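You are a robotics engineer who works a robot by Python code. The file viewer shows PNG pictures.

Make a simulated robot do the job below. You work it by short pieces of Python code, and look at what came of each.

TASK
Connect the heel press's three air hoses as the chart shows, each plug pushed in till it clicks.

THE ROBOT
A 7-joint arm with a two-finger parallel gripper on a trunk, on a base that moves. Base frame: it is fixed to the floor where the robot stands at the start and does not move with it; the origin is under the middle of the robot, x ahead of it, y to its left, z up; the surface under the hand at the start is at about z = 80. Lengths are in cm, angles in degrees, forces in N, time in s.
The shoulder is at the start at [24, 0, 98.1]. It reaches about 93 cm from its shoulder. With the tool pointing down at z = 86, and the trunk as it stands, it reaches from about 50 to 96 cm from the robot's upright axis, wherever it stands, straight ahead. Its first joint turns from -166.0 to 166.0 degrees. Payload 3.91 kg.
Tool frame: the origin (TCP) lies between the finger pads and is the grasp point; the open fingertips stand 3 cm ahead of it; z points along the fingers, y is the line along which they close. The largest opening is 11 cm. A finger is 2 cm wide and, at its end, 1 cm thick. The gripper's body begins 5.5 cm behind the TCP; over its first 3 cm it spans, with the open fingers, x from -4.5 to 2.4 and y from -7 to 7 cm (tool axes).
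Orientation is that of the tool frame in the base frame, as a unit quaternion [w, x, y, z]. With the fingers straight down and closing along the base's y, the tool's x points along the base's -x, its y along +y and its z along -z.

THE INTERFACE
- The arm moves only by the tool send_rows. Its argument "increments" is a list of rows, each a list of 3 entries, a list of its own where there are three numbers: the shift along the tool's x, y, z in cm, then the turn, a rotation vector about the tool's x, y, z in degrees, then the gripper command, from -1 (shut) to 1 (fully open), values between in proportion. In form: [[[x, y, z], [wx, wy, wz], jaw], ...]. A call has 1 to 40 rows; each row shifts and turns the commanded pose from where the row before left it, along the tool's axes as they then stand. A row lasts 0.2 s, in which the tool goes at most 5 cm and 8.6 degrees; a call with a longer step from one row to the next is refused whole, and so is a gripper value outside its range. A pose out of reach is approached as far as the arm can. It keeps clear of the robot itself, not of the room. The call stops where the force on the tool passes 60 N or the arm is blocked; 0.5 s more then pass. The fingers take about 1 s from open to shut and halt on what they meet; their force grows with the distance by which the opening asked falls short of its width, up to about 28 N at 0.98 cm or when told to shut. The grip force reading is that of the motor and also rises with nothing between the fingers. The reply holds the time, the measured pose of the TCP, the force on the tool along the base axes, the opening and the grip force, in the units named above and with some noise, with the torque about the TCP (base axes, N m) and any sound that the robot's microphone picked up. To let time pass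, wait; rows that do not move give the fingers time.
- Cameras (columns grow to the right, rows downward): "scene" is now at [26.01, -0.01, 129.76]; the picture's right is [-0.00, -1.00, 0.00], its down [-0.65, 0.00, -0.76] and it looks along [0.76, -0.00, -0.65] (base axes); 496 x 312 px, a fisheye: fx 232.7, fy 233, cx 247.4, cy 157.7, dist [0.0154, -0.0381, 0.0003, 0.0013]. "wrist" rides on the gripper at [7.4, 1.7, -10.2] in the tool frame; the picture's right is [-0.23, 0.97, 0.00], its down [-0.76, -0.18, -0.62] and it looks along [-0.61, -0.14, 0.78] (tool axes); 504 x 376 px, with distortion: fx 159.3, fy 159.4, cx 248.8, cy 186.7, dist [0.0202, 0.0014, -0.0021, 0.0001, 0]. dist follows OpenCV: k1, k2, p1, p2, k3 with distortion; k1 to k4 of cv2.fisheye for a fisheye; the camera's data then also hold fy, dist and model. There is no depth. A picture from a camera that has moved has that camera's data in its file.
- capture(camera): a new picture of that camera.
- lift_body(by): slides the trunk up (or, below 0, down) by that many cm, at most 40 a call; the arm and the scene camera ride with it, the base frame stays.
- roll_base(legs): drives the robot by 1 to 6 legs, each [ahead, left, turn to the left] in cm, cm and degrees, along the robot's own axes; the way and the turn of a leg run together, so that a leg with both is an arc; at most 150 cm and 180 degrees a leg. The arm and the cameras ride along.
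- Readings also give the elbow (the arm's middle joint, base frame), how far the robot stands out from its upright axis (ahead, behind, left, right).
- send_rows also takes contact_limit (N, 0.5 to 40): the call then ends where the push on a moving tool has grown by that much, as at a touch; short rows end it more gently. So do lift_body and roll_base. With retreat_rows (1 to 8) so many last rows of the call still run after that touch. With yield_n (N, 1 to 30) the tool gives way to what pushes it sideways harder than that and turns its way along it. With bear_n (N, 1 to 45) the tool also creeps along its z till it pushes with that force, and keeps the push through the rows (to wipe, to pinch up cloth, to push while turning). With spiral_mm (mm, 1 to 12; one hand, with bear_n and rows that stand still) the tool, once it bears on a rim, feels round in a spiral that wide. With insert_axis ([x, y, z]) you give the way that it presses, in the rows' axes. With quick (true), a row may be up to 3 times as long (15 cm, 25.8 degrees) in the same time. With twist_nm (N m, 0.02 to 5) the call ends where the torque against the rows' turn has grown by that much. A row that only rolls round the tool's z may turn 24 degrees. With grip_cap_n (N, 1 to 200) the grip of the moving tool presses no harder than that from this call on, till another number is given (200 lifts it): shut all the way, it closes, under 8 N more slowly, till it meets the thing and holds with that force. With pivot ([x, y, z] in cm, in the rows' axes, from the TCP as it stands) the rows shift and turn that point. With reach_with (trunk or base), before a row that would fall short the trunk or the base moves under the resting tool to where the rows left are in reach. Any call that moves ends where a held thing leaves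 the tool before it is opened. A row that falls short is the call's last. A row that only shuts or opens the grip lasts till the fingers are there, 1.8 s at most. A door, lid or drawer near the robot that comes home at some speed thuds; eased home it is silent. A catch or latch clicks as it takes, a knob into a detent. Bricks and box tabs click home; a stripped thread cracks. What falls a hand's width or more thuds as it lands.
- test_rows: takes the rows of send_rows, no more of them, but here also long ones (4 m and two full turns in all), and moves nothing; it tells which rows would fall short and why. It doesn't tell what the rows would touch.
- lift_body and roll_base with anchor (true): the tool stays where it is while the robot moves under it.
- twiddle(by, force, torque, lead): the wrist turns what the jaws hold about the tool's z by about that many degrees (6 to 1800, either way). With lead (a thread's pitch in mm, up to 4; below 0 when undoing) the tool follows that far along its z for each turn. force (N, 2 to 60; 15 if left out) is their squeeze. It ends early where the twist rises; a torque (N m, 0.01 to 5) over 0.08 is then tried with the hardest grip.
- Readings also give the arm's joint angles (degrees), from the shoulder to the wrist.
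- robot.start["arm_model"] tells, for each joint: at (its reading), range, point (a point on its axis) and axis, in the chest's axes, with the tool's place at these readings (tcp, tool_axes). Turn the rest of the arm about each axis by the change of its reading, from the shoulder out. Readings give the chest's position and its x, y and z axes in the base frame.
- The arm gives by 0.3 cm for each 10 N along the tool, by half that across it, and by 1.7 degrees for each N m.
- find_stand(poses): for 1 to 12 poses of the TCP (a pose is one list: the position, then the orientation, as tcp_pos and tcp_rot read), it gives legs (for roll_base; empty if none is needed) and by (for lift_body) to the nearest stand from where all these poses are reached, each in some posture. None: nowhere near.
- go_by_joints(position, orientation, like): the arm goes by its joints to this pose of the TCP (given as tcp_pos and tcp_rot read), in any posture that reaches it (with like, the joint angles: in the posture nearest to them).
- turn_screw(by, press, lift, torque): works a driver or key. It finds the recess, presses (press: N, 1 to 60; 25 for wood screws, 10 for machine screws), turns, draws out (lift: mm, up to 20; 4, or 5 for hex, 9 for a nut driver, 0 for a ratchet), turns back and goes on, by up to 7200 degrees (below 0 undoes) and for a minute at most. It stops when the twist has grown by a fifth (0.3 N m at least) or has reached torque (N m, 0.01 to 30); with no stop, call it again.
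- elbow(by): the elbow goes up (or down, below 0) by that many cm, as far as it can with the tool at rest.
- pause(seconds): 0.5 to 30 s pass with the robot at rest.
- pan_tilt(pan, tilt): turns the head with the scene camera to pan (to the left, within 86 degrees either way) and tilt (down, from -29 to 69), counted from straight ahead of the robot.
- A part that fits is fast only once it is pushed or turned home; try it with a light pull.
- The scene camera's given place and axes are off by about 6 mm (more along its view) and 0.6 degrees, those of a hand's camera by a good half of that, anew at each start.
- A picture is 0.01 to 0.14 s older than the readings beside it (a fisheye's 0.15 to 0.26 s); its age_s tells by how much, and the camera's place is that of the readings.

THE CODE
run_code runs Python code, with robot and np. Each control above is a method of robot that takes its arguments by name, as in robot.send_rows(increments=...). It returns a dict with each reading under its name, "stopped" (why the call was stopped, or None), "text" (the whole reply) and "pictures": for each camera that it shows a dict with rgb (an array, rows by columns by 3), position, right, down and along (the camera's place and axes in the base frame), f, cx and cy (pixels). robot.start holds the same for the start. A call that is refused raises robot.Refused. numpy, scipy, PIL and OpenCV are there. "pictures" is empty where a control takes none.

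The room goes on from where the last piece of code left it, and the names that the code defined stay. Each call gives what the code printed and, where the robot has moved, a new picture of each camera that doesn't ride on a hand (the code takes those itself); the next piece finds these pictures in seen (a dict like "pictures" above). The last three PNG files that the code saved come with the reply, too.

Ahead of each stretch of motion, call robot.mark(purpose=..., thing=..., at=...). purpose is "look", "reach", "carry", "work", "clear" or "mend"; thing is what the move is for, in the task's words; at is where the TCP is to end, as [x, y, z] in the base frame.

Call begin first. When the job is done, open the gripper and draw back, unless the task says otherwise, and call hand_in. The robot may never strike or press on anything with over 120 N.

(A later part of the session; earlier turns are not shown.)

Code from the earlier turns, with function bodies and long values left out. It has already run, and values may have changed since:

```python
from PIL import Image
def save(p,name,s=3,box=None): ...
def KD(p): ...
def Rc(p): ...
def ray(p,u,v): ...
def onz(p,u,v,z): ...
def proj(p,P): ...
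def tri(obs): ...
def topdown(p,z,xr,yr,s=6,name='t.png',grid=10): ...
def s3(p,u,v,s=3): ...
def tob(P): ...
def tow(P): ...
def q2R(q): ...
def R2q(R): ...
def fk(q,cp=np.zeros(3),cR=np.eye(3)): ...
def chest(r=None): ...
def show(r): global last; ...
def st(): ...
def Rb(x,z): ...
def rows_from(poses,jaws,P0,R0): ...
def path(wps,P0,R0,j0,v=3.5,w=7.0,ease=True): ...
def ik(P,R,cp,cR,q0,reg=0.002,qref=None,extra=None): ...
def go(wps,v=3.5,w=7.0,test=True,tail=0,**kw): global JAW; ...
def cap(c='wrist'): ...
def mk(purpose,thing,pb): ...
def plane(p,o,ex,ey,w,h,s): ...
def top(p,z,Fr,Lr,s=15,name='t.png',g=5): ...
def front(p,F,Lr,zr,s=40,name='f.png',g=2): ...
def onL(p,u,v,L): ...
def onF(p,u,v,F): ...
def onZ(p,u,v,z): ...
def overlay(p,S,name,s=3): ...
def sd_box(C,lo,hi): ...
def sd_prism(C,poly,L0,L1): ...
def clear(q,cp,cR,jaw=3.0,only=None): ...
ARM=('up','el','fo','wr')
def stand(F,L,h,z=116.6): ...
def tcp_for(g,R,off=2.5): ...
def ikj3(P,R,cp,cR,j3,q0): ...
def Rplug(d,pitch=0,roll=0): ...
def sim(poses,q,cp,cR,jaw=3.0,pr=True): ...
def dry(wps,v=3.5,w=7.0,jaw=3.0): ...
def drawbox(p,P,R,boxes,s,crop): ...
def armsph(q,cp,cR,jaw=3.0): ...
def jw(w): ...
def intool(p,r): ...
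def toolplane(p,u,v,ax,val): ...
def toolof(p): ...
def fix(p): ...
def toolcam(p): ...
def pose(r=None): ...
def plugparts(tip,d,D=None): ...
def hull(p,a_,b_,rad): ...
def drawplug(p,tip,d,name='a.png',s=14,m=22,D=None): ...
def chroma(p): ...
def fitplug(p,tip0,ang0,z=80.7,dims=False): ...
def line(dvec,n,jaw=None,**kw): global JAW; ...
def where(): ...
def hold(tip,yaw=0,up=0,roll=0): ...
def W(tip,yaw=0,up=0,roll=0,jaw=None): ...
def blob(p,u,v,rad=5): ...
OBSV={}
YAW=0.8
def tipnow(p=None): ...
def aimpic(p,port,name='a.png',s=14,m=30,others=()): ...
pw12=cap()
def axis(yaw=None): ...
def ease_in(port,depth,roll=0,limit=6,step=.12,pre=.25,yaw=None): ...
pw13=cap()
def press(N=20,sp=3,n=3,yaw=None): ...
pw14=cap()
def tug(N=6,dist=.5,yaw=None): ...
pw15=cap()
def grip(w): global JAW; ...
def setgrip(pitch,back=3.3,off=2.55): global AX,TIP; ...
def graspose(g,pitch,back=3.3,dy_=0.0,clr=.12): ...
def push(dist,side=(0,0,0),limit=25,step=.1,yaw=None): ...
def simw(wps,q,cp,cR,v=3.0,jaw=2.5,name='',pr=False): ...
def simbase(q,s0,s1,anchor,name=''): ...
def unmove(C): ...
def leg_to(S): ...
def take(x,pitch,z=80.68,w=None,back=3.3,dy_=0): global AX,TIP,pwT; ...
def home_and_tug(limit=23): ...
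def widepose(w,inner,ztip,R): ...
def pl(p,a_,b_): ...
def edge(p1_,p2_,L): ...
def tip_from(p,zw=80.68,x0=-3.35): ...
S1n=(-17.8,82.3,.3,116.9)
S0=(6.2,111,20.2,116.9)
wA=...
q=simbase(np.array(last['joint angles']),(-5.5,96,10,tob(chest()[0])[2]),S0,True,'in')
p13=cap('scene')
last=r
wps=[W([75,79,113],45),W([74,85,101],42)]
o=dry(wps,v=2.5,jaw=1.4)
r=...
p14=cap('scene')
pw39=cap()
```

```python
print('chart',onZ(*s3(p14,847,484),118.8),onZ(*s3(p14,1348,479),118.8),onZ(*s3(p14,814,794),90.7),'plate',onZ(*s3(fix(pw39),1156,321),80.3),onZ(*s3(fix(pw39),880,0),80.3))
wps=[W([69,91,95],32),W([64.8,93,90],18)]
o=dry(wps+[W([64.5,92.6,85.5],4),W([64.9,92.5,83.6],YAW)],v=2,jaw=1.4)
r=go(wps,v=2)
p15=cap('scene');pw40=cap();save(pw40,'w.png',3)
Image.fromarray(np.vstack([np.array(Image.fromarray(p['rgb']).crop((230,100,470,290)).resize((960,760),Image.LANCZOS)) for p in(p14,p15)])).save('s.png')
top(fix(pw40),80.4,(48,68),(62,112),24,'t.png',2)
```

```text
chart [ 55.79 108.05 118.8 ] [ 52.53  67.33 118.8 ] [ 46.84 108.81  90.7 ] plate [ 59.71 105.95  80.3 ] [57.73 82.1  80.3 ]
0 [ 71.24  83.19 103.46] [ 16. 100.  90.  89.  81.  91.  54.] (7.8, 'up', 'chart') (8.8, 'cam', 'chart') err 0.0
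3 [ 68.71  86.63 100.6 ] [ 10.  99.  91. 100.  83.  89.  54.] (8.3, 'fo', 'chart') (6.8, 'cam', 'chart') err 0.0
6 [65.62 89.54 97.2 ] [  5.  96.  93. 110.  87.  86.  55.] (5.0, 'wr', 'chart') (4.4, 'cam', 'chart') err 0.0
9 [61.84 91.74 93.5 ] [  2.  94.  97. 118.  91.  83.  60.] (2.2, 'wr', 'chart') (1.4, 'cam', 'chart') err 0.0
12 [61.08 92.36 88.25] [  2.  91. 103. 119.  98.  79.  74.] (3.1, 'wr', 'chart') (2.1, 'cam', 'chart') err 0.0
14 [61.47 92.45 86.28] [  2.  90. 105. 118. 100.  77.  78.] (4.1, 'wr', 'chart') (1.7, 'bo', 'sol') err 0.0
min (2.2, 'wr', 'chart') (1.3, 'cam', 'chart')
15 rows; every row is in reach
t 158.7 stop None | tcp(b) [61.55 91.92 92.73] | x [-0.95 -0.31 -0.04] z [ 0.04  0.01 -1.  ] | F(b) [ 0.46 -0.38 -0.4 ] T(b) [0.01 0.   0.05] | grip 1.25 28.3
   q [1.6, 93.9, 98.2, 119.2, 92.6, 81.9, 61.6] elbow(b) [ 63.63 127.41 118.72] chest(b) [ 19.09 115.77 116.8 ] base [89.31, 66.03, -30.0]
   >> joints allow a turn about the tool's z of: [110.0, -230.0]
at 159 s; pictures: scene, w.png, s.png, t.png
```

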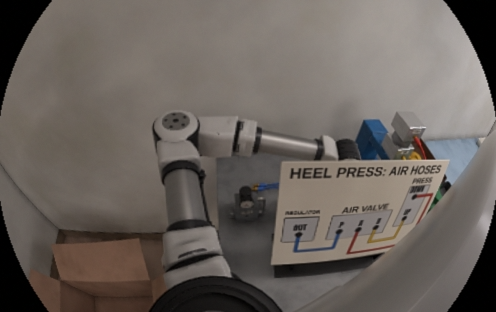

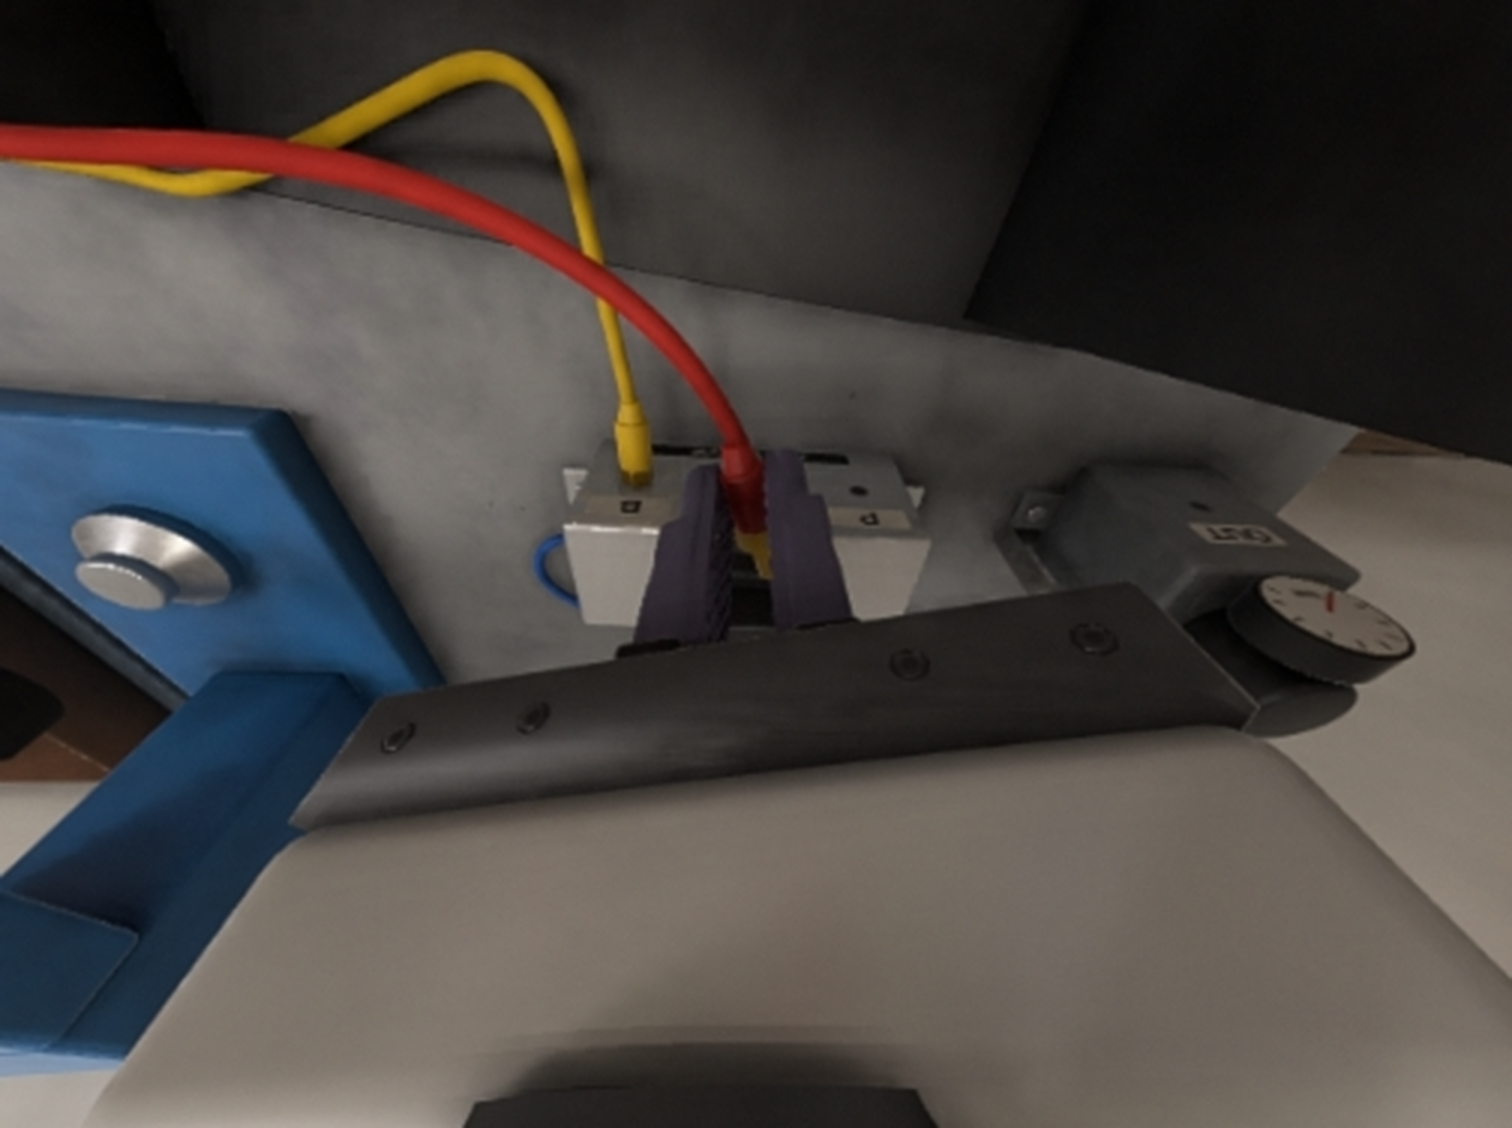

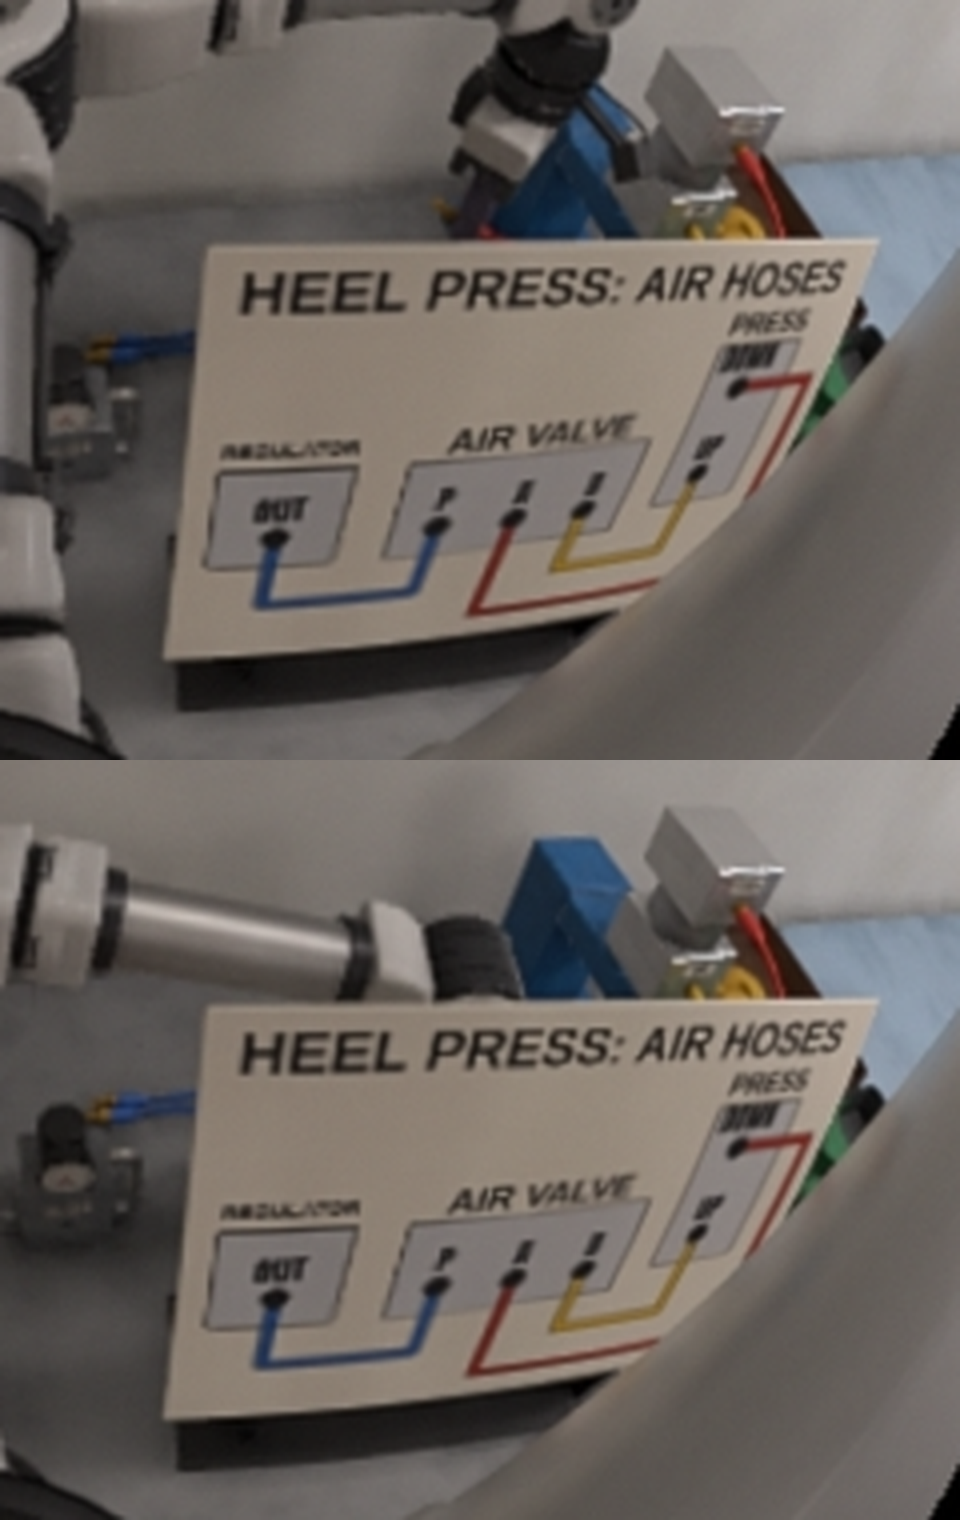

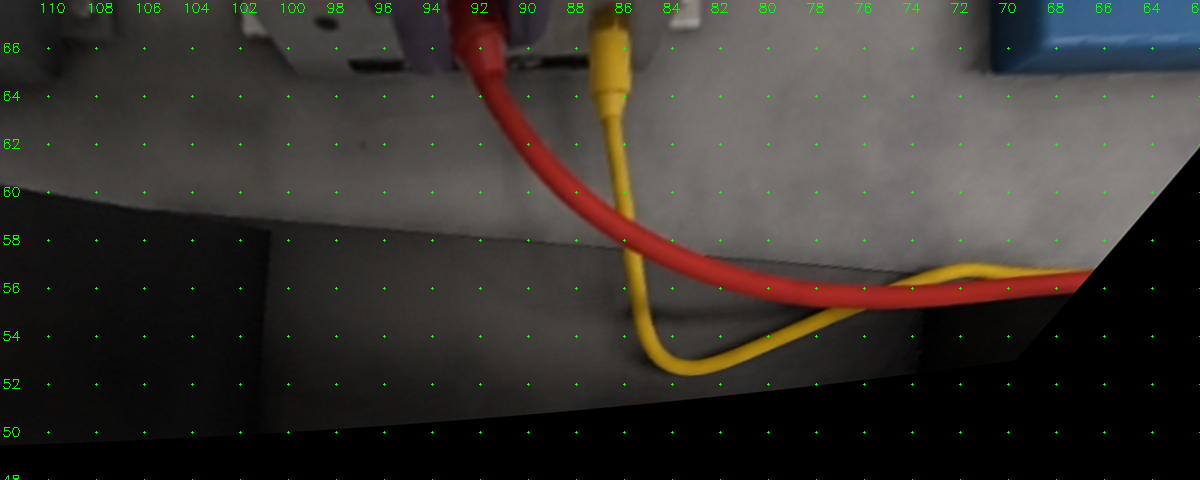

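```python
def seeblob(p,Pb,rad=6):
    q=fix(p);u,v=proj(q,tow(Pb))[0];return (q,*blob(p,u,v,rad))
PP0=np.array([65.45,97.6,83.5]);PA0=np.array([65.5,92.5,83.5])
oP=OBSV['P']+[seeblob(p,PP0,7) for p in(pw12,pw13,pw14,pw15)]+[seeblob(pw40,PP0,5)];X,e=tri(oP);print('P',tob(X),e)
oA=OBSV['A']+[seeblob(p,PA0,7) for p in(pw12,pw13,pw14,pw15)];X,e=tri(oA);print('A',tob(X),e)
PA=np.array([65.55,92.5,83.6])
r=go([W([64.5,92.7,86],5),W(PA-[.65,0,0],YAW)],v=1.6,contact_limit=7)
pw41=cap();print(tipnow(pw41));aimpic(pw41,PA,others=(PA+[-.07,5.1,0],));front(fix(pw41),65.5,(83,102),(78,90),60,'f.png',1)
print('P seen at',onF(*seeblob(pw41,PP0,7),65.48))
```

```text
P [65.24 97.39 83.7 ] [array([ 0.1, -1.9]), array([1.1, 0.1]), array([-0.7, -0.3]), array([-0.1, -1.6]), array([0.2, 0.6]), array([-0.8,  0.9]), array([0.2, 1.4])]
A [65.44 92.43 83.6 ] [array([ 0. , -0.7]), array([0.4, 0.5]), array([-0.3, -0.2]), array([-0.1, -1.3]), array([0.4, 0.9]), array([-0.3,  0.9])]
t 164.2 stop None | tcp(b) [61.71 92.52 86.42] | x [-1.   -0.01 -0.03] z [ 0.03  0.   -1.  ] | F(b) [ 0.05 -0.56  0.4 ] T(b) [ 0.04 -0.01  0.05] | grip 1.25 27.7
   q [1.8, 90.1, 105.8, 117.8, 99.3, 76.6, 78.4] elbow(b) [ 63.7  127.17 116.09] chest(b) [ 19.09 115.77 116.8 ] base [89.31, 66.03, -30.0]
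   >> joints allow a turn about the tool's z of: [90.0, -260.0]
(array([65.  , 92.62, 83.86]), array([ 1.  ,  0.01, -0.  ]))
P seen at [65.48 97.5  83.45]
at 164 s; pictures: scene, a.png, f.png
```

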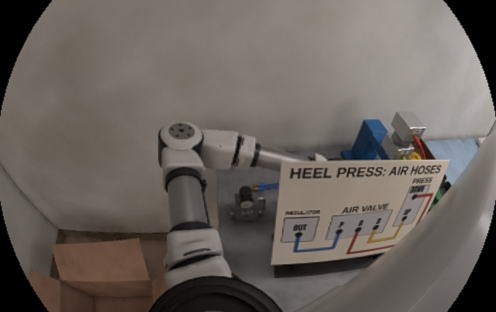

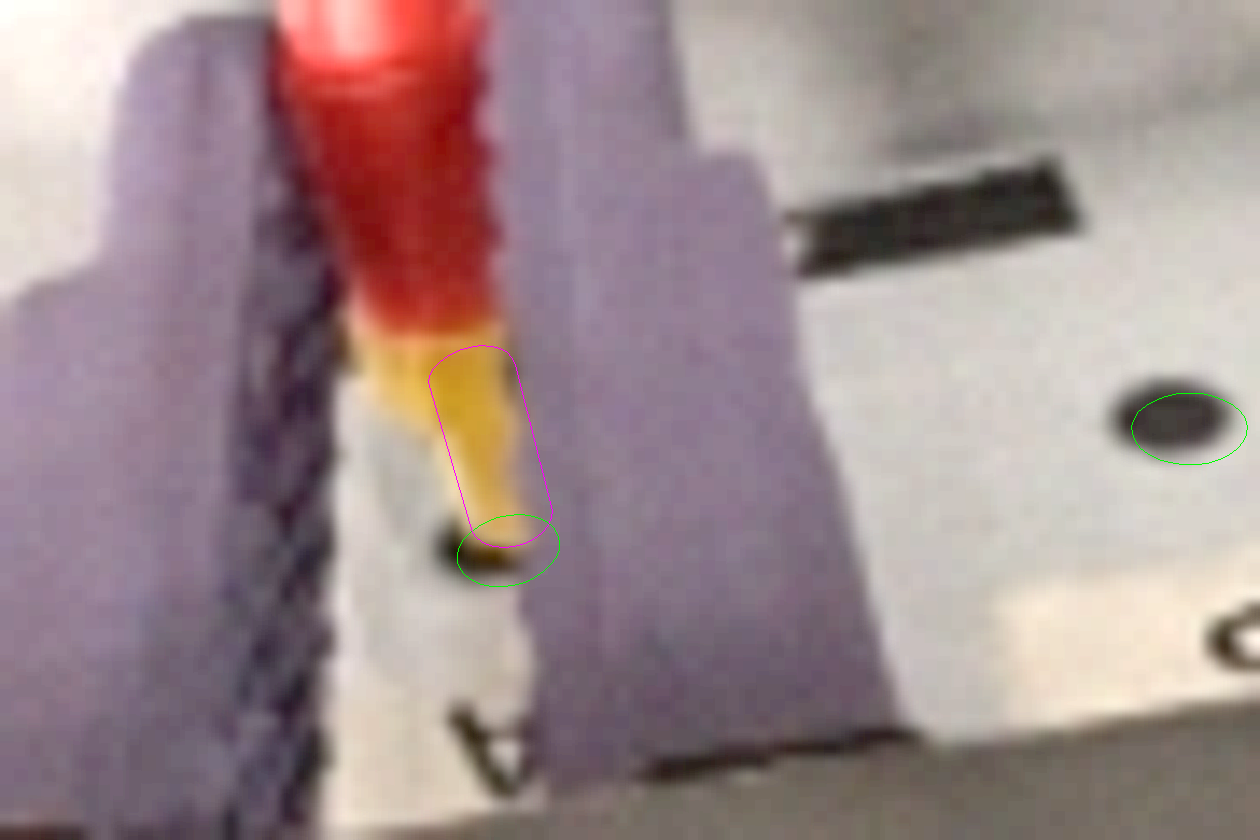

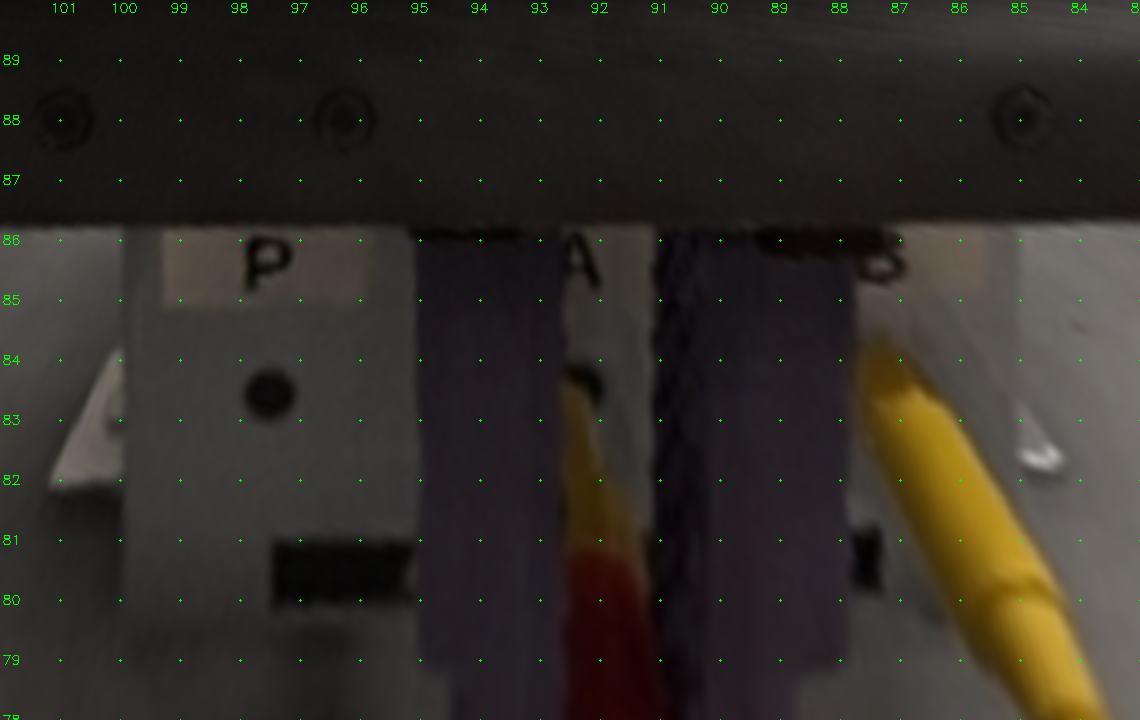

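```python
PA=np.array([65.42,92.41,83.68])
mk('work','red air hose plug into valve port A',hold(PA+axis()*1.4,YAW)[0])
r=ease_in(PA,1.7,0,limit=9,pre=.3)
pw42=cap();aimpic(pw42,PA,others=(PA+[-.07,5.1,0],))
```

```text
t 167.9 stop stopped in row 14: the force on the tool changed by as much as was asked; the commanded pose now lies on the row's line, as far along as the tool got | tcp(b) [62.76 92.3  86.25] | x [-1.   -0.02 -0.03] z [ 0.03  0.   -1.  ] | F(b) [-0.41 -0.18  1.9 ] T(b) [ 0.02 -0.03  0.07] | grip 1.26 28.3
   q [1.9, 90.1, 105.7, 116.1, 99.0, 76.3, 80.0] elbow(b) [ 63.73 127.53 116.04] chest(b) [ 19.08 115.77 116.81] base [89.32, 66.02, -30.0]
   >> joints allow a turn about the tool's z of: [90.0, -270.0]
   >> stopped in row 14: the force on the tool changed by as much as was asked; the commanded pose now lies on the row's line, as far along as the tool got
   tip (array([65.96, 92.46, 83.78]), array([ 1.  ,  0.02, -0.  ]))
at 168 s; pictures: scene, a.png
```

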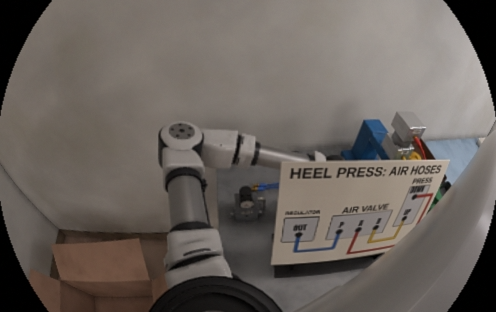

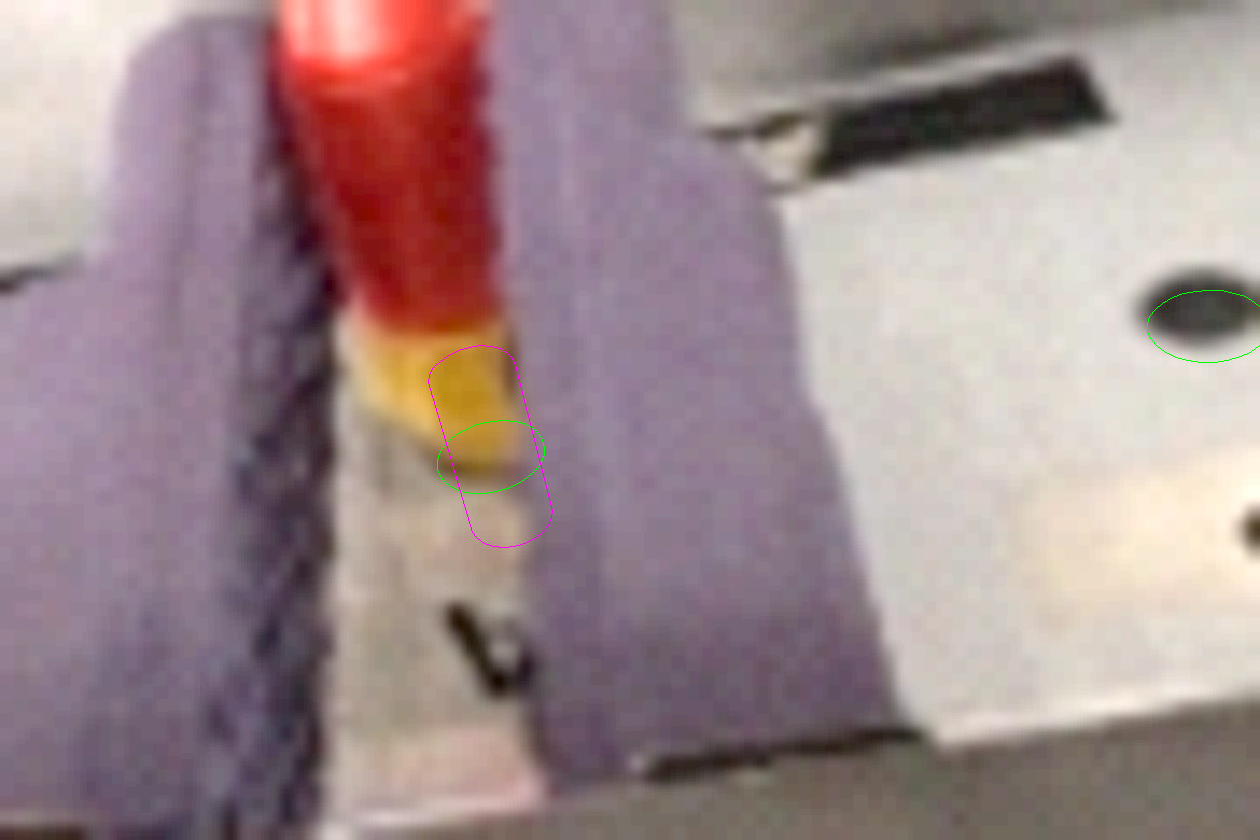

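```python
def home_and_tug(limit=23,side=(0,0,0),dist=2.3):
    r=push(dist,side,limit=limit,step=.14)
    if 'snap' in r['text'] or 'click' in r['text']:
        f=float(-tob(r['ft_force'])[0]);t0=tipnow()[0];r=line(-axis()*1.0,14,contact_limit=7+max(0,min(f,6)));print('moved',tipnow()[0]-t0);return True
    return False
ok=home_and_tug(side=(0,0,.09));print(ok)
pw43=cap();aimpic(pw43,PA,others=(PA+[-.07,5.1,0],));save(pw43,'w.png',3)
```

```text
t 171.5 stop stopped in row 15: the force on the tool changed by as much as was asked; the commanded pose now lies on the row's line, as far along as the tool got | tcp(b) [63.31 92.43 86.36] | x [-1.   -0.01 -0.02] z [ 0.02  0.01 -1.  ] | F(b) [-2.8   0.38  2.2 ] T(b) [-0.02  0.12  0.04] | grip 1.26 27.9
   q [2.0, 90.1, 105.6, 114.6, 97.7, 76.4, 81.9] elbow(b) [ 64.16 127.08 116.16] chest(b) [ 19.07 115.78 116.81] base [89.32, 66.01, -30.0]
   >> joints allow a turn about the tool's z of: [90.0, -270.0]
   >> heard: snap
   >> stopped in row 15: the force on the tool changed by as much as was asked; the commanded pose now lies on the row's line, as far along as the tool got
   tip (array([66.7 , 92.42, 83.75]), array([ 1.  ,  0.01, -0.01]))
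t 174.0 stop stopped in row 10: the force on the tool changed by as much as was asked; the commanded pose now lies on the row's line, as far along as the tool got | tcp(b) [63.3  92.38 86.21] | x [-1.   -0.02 -0.05] z [ 0.05 -0.   -1.  ] | F(b) [0.13 0.93 0.1 ] T(b) [-0.01  0.07  0.05] | grip 1.26 27.3
   q [1.8, 90.4, 105.9, 115.7, 99.4, 75.8, 80.3] elbow(b) [ 63.69 127.43 116.28] chest(b) [ 19.09 115.77 116.8 ] base [89.31, 66.03, -30.0]
   >> joints allow a turn about the tool's z of: [90.0, -270.0]
   >> stopped in row 10: the force on the tool changed by as much as was asked; the commanded pose now lies on the row's line, as far along as the tool got
moved [-0.08  0.04 -0.04]
True
at 174 s; pictures: scene, a.png, w.png
```

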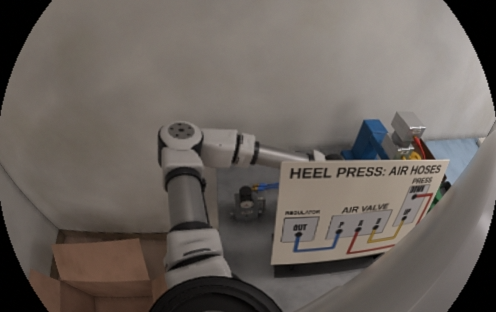

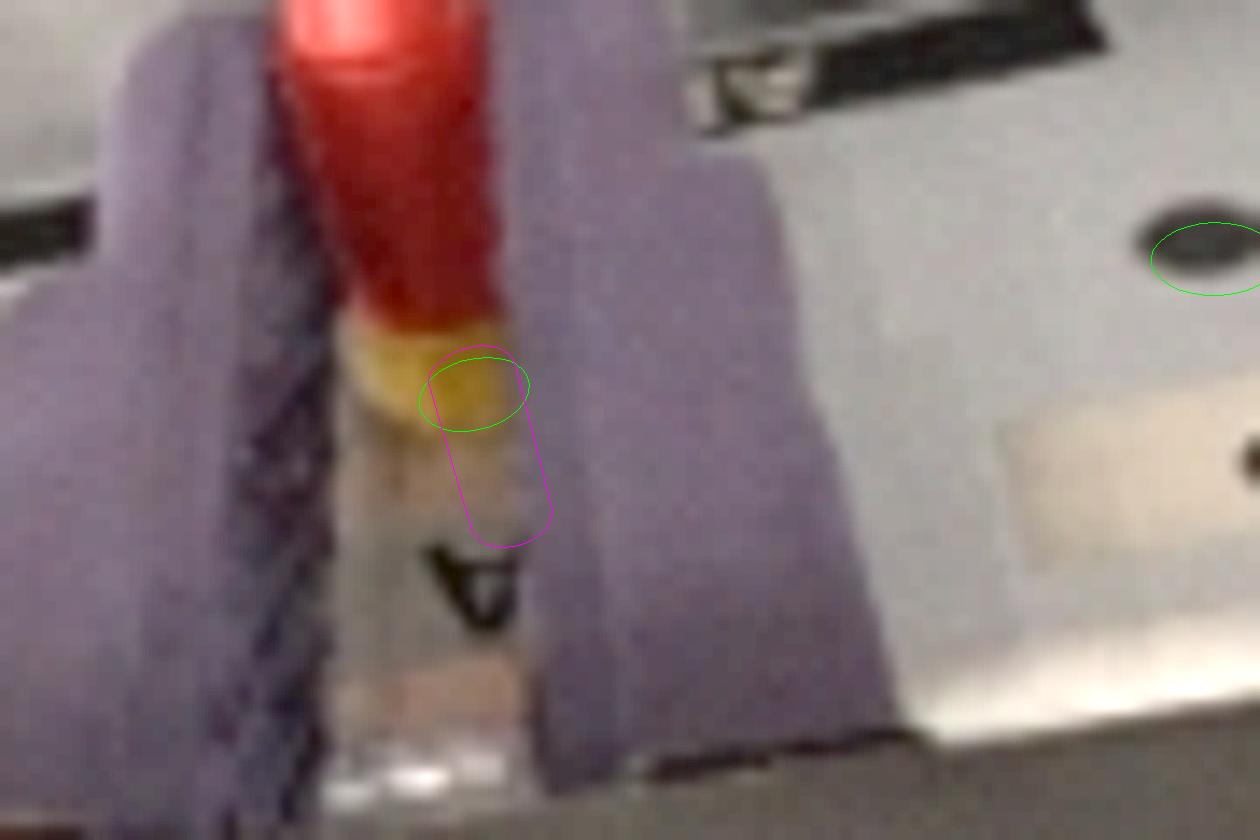

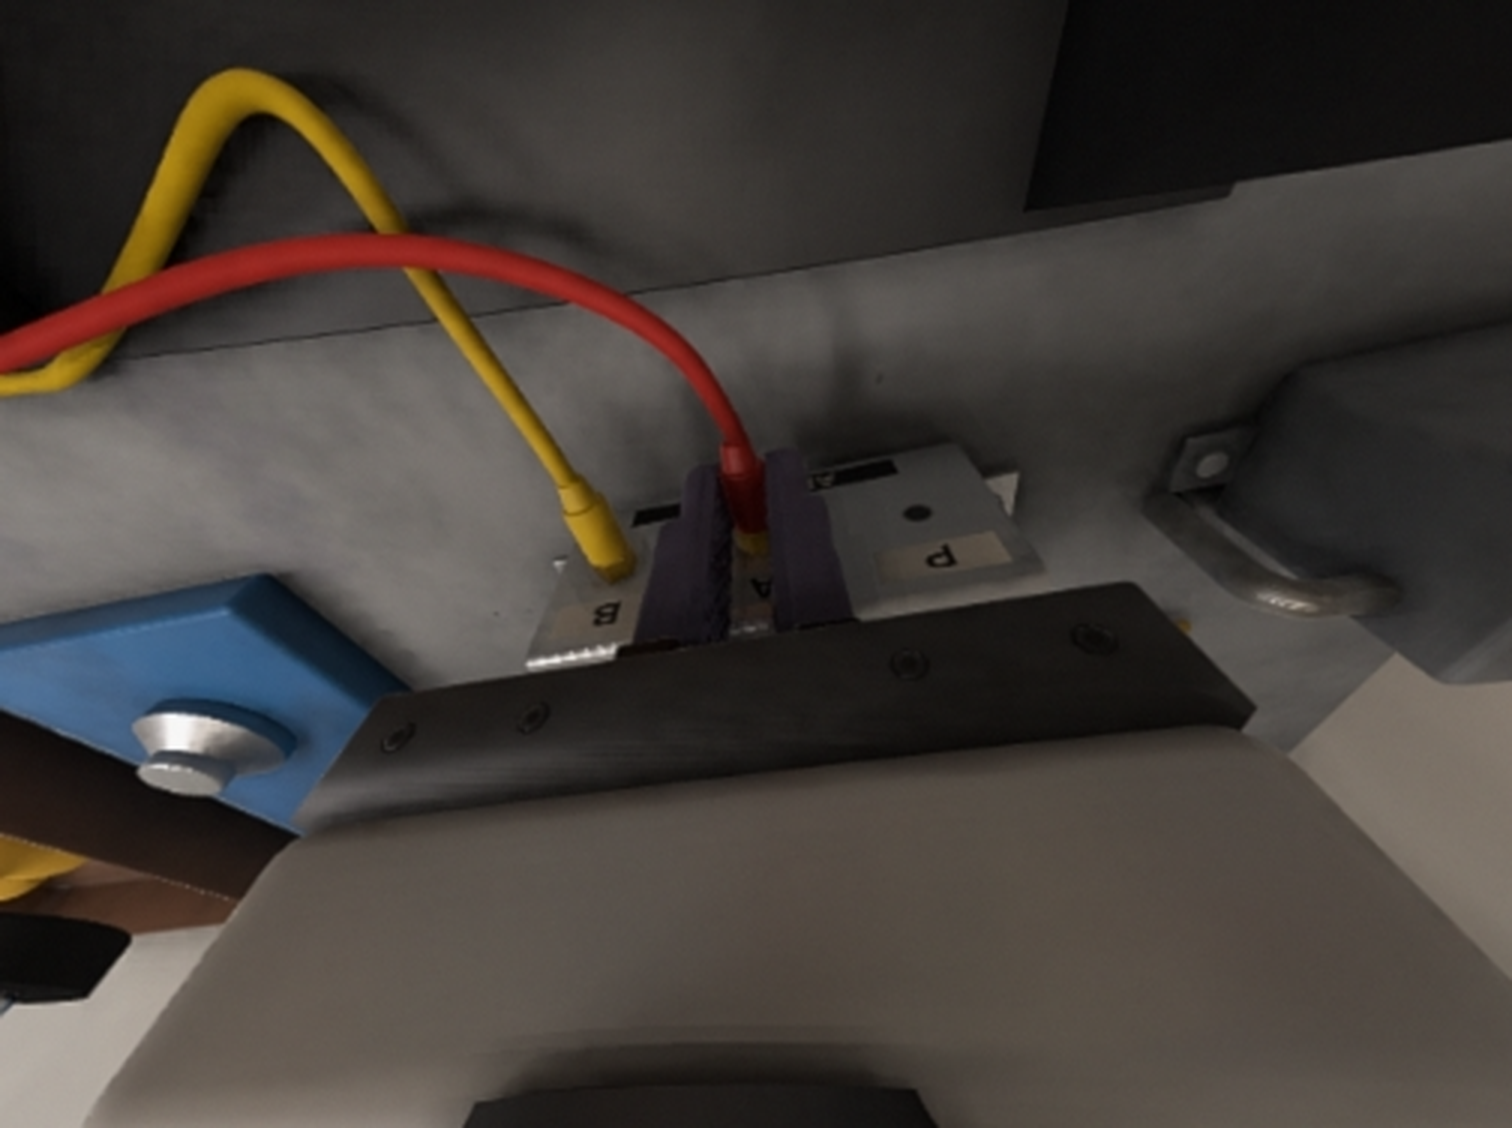

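```python
PA=np.array([65.3,92.42,83.8])
P,R=pose();Pb=tob(P);RL=Rplug([0,1,0],2)
wps=[(Pb+[0,0,5],Rplug([1,0,0],1),None),([68,94,97],Rplug([1,.5,0],1),None),([78.5,97,93],Rplug([.1,1,0],2),jw(2.5)),([79.2,97.5,89.5],RL,None)]
o=dry(wps,v=2.8)
mk('clear','red air hose plug in valve port A',wps[0][0])
grip(2.8)
mk('reach','blue air hose plug',[81,106,83.2])
r=go(wps,v=2.8)
pw44=cap();save(pw44,'w.png',3);top(fix(pw44),80.4,(68,88),(88,116),45,'t.png',2)
```

```text
0 [63.18 92.4  87.41] [  2.  91. 105. 116.  98.  77.  81.] (5.3, 'wr', 'chart') (2.4, 'bo', 'sol') err 0.0
3 [63.88 92.64 93.64] [ -0.  95.  98. 116.  89.  81.  77.] (4.3, 'wr', 'chart') (3.1, 'cam', 'chart') err 0.0
6 [68.14 94.04 97.  ] [ -2.  98.  94. 111.  85.  84.  65.] (7.5, 'wr', 'chart') (6.4, 'cam', 'chart') err 0.0
9 [72.09 95.09 96.52] [ -2.  98.  96. 104.  85.  83.  52.] (10.3, 'fo', 'chart') (11.3, 'bo', 'sol') err 0.0
12 [75.97 96.07 95.11] [-1. 97. 98. 97. 85. 83. 38.] (12.1, 'fo', 'chart') (9.9, 'bo', 'sol') err 0.0
15 [78.67 97.1  92.59] [ -0.  95. 100.  92.  86.  81.  24.] (11.5, 'wr', 'wall') (7.9, 'bo', 'sol') err 0.0
17 [79.2 97.5 89.5] [ -0.  93. 103.  90.  88.  79.  21.] (10.9, 'wr', 'wall') (5.5, 'bo', 'sol') err 0.0
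min (4.3, 'wr', 'chart') (2.4, 'bo', 'sol')
18 rows; every row is in reach
t 174.5 stop None | tcp(b) [63.18 92.39 86.39] | x [-1.   -0.02 -0.04] z [ 0.04 -0.   -1.  ] | F(b) [ 1.09 -0.25 -0.2 ] T(b) [-0.02 -0.02  0.  ] | grip 2.79 0.1
   q [1.9, 90.2, 105.7, 115.3, 98.7, 75.9, 80.7] elbow(b) [ 63.95 127.3  116.11] chest(b) [ 19.09 115.76 116.8 ] base [89.31, 66.03, -30.0]
   >> mean force: [1.07, -0.32, 0.0]
   >> joints allow a turn about the tool's z of: [90.0, -270.0]
t 178.5 stop None | tcp(b) [79.39 97.54 89.7 ] | x [-0.01 -1.   -0.03] z [ 0.    0.03 -1.  ] | F(b) [ 0.6   0.41 -0.5 ] T(b) [-0.01  0.03 -0.02] | grip 2.58 0.1
   q [0.0, 93.0, 103.0, 90.0, 87.7, 78.7, 21.0] elbow(b) [ 63.67 128.26 118.07] chest(b) [ 19.1  115.76 116.8 ] base [89.31, 66.03, -30.0]
   >> joints allow a turn about the tool's z of: [150.0, -190.0]
at 179 s; pictures: scene, w.png, t.png
```

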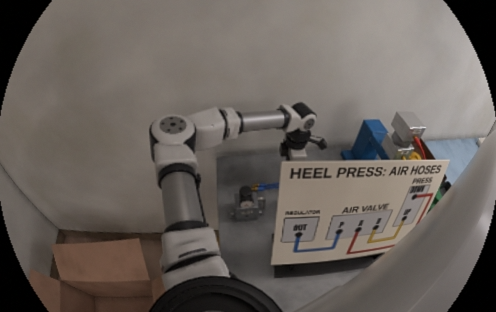

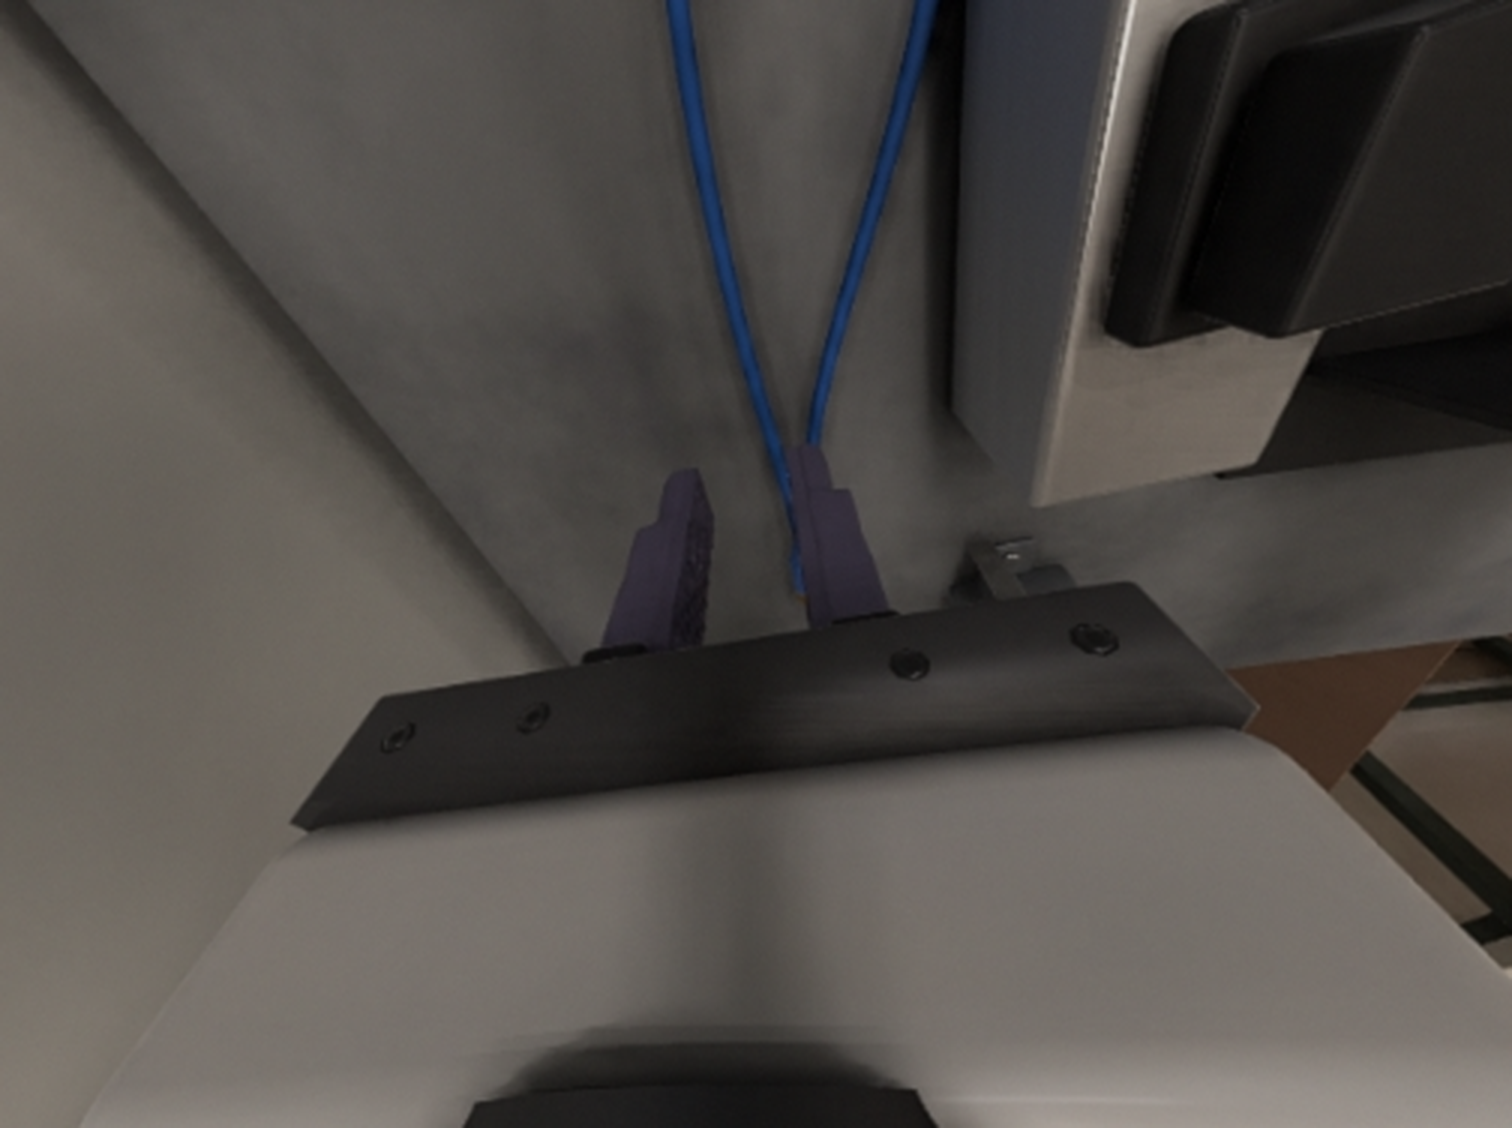

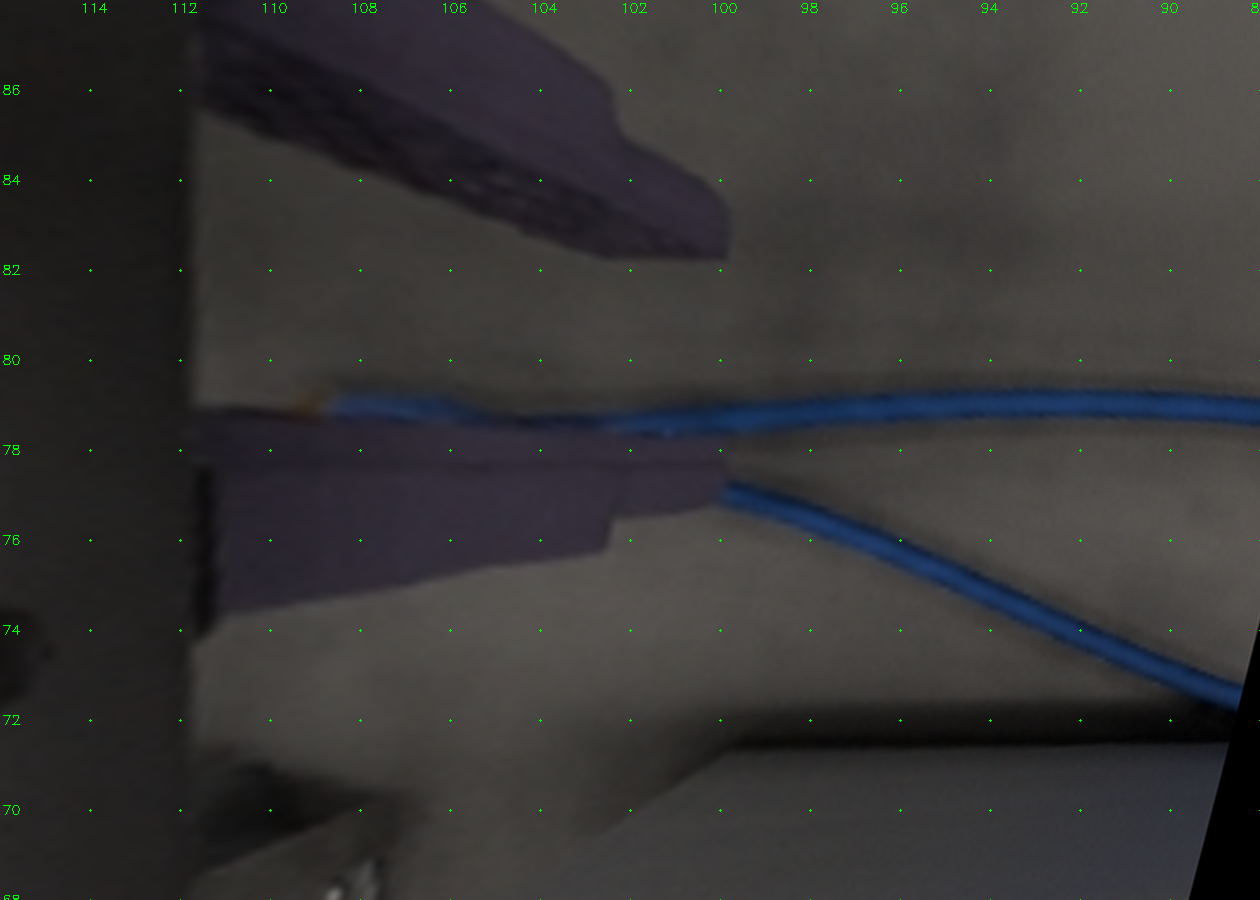

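```python
wps=[([79.5,97,85.2],RL,None),([79.5,97,83.22],RL,None)]
r=go(wps,v=1.8,contact_limit=6);Pc,_=where()
dz=83.17-Pc[2];print(dz)
wps=[([81.2,98.5,83.17],RL,None),([83.0,101.3,83.17],RL,None),([83.2,102.8,83.17],RL,None)]
r=go(wps,v=1.0,contact_limit=8);where()
pw45=cap();save(pw45,'w.png',3);top(fix(pw45),80.68,(72,88),(94,114),55,'t.png',1)
```

```text
t 181.5 stop None | tcp(b) [79.46 96.92 83.17] | x [ 0.01 -1.   -0.04] z [ 0.    0.04 -1.  ] | F(b) [ 0.24  0.45 -0.1 ] T(b) [ 0.03  0.03 -0.02] | grip 2.58 0.2
   q [2.5, 88.0, 107.6, 86.2, 91.9, 74.5, 20.5] elbow(b) [ 63.79 127.06 114.48] chest(b) [ 19.09 115.77 116.8 ] base [89.31, 66.03, -30.0]
   >> joints allow a turn about the tool's z of: [150.0, -190.0]
   cam-derived tcp [79.37 96.98 83.23] x [0.004, -0.999, -0.039] z [-0.0, 0.039, -0.999]
-0.05877322593372014
t 184.9 stop None | tcp(b) [ 83.25 102.91  83.15] | x [-0.01 -1.   -0.03] z [ 0.    0.03 -1.  ] | F(b) [ 0.01 -0.14 -1.2 ] T(b) [ 0.01  0.01 -0.01] | grip 2.58 0.1
   q [-2.7, 88.0, 107.6, 82.5, 90.8, 73.7, 30.1] elbow(b) [ 62.99 130.1  114.79] chest(b) [ 19.1  115.78 116.8 ] base [89.31, 66.03, -30.0]
   >> joints allow a turn about the tool's z of: [140.0, -200.0]
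   cam-derived tcp [ 83.38 102.88  83.17] x [-0.005, -1.0, -0.029] z [0.003, 0.029, -1.0]
at 185 s; pictures: scene, w.png, t.png
```

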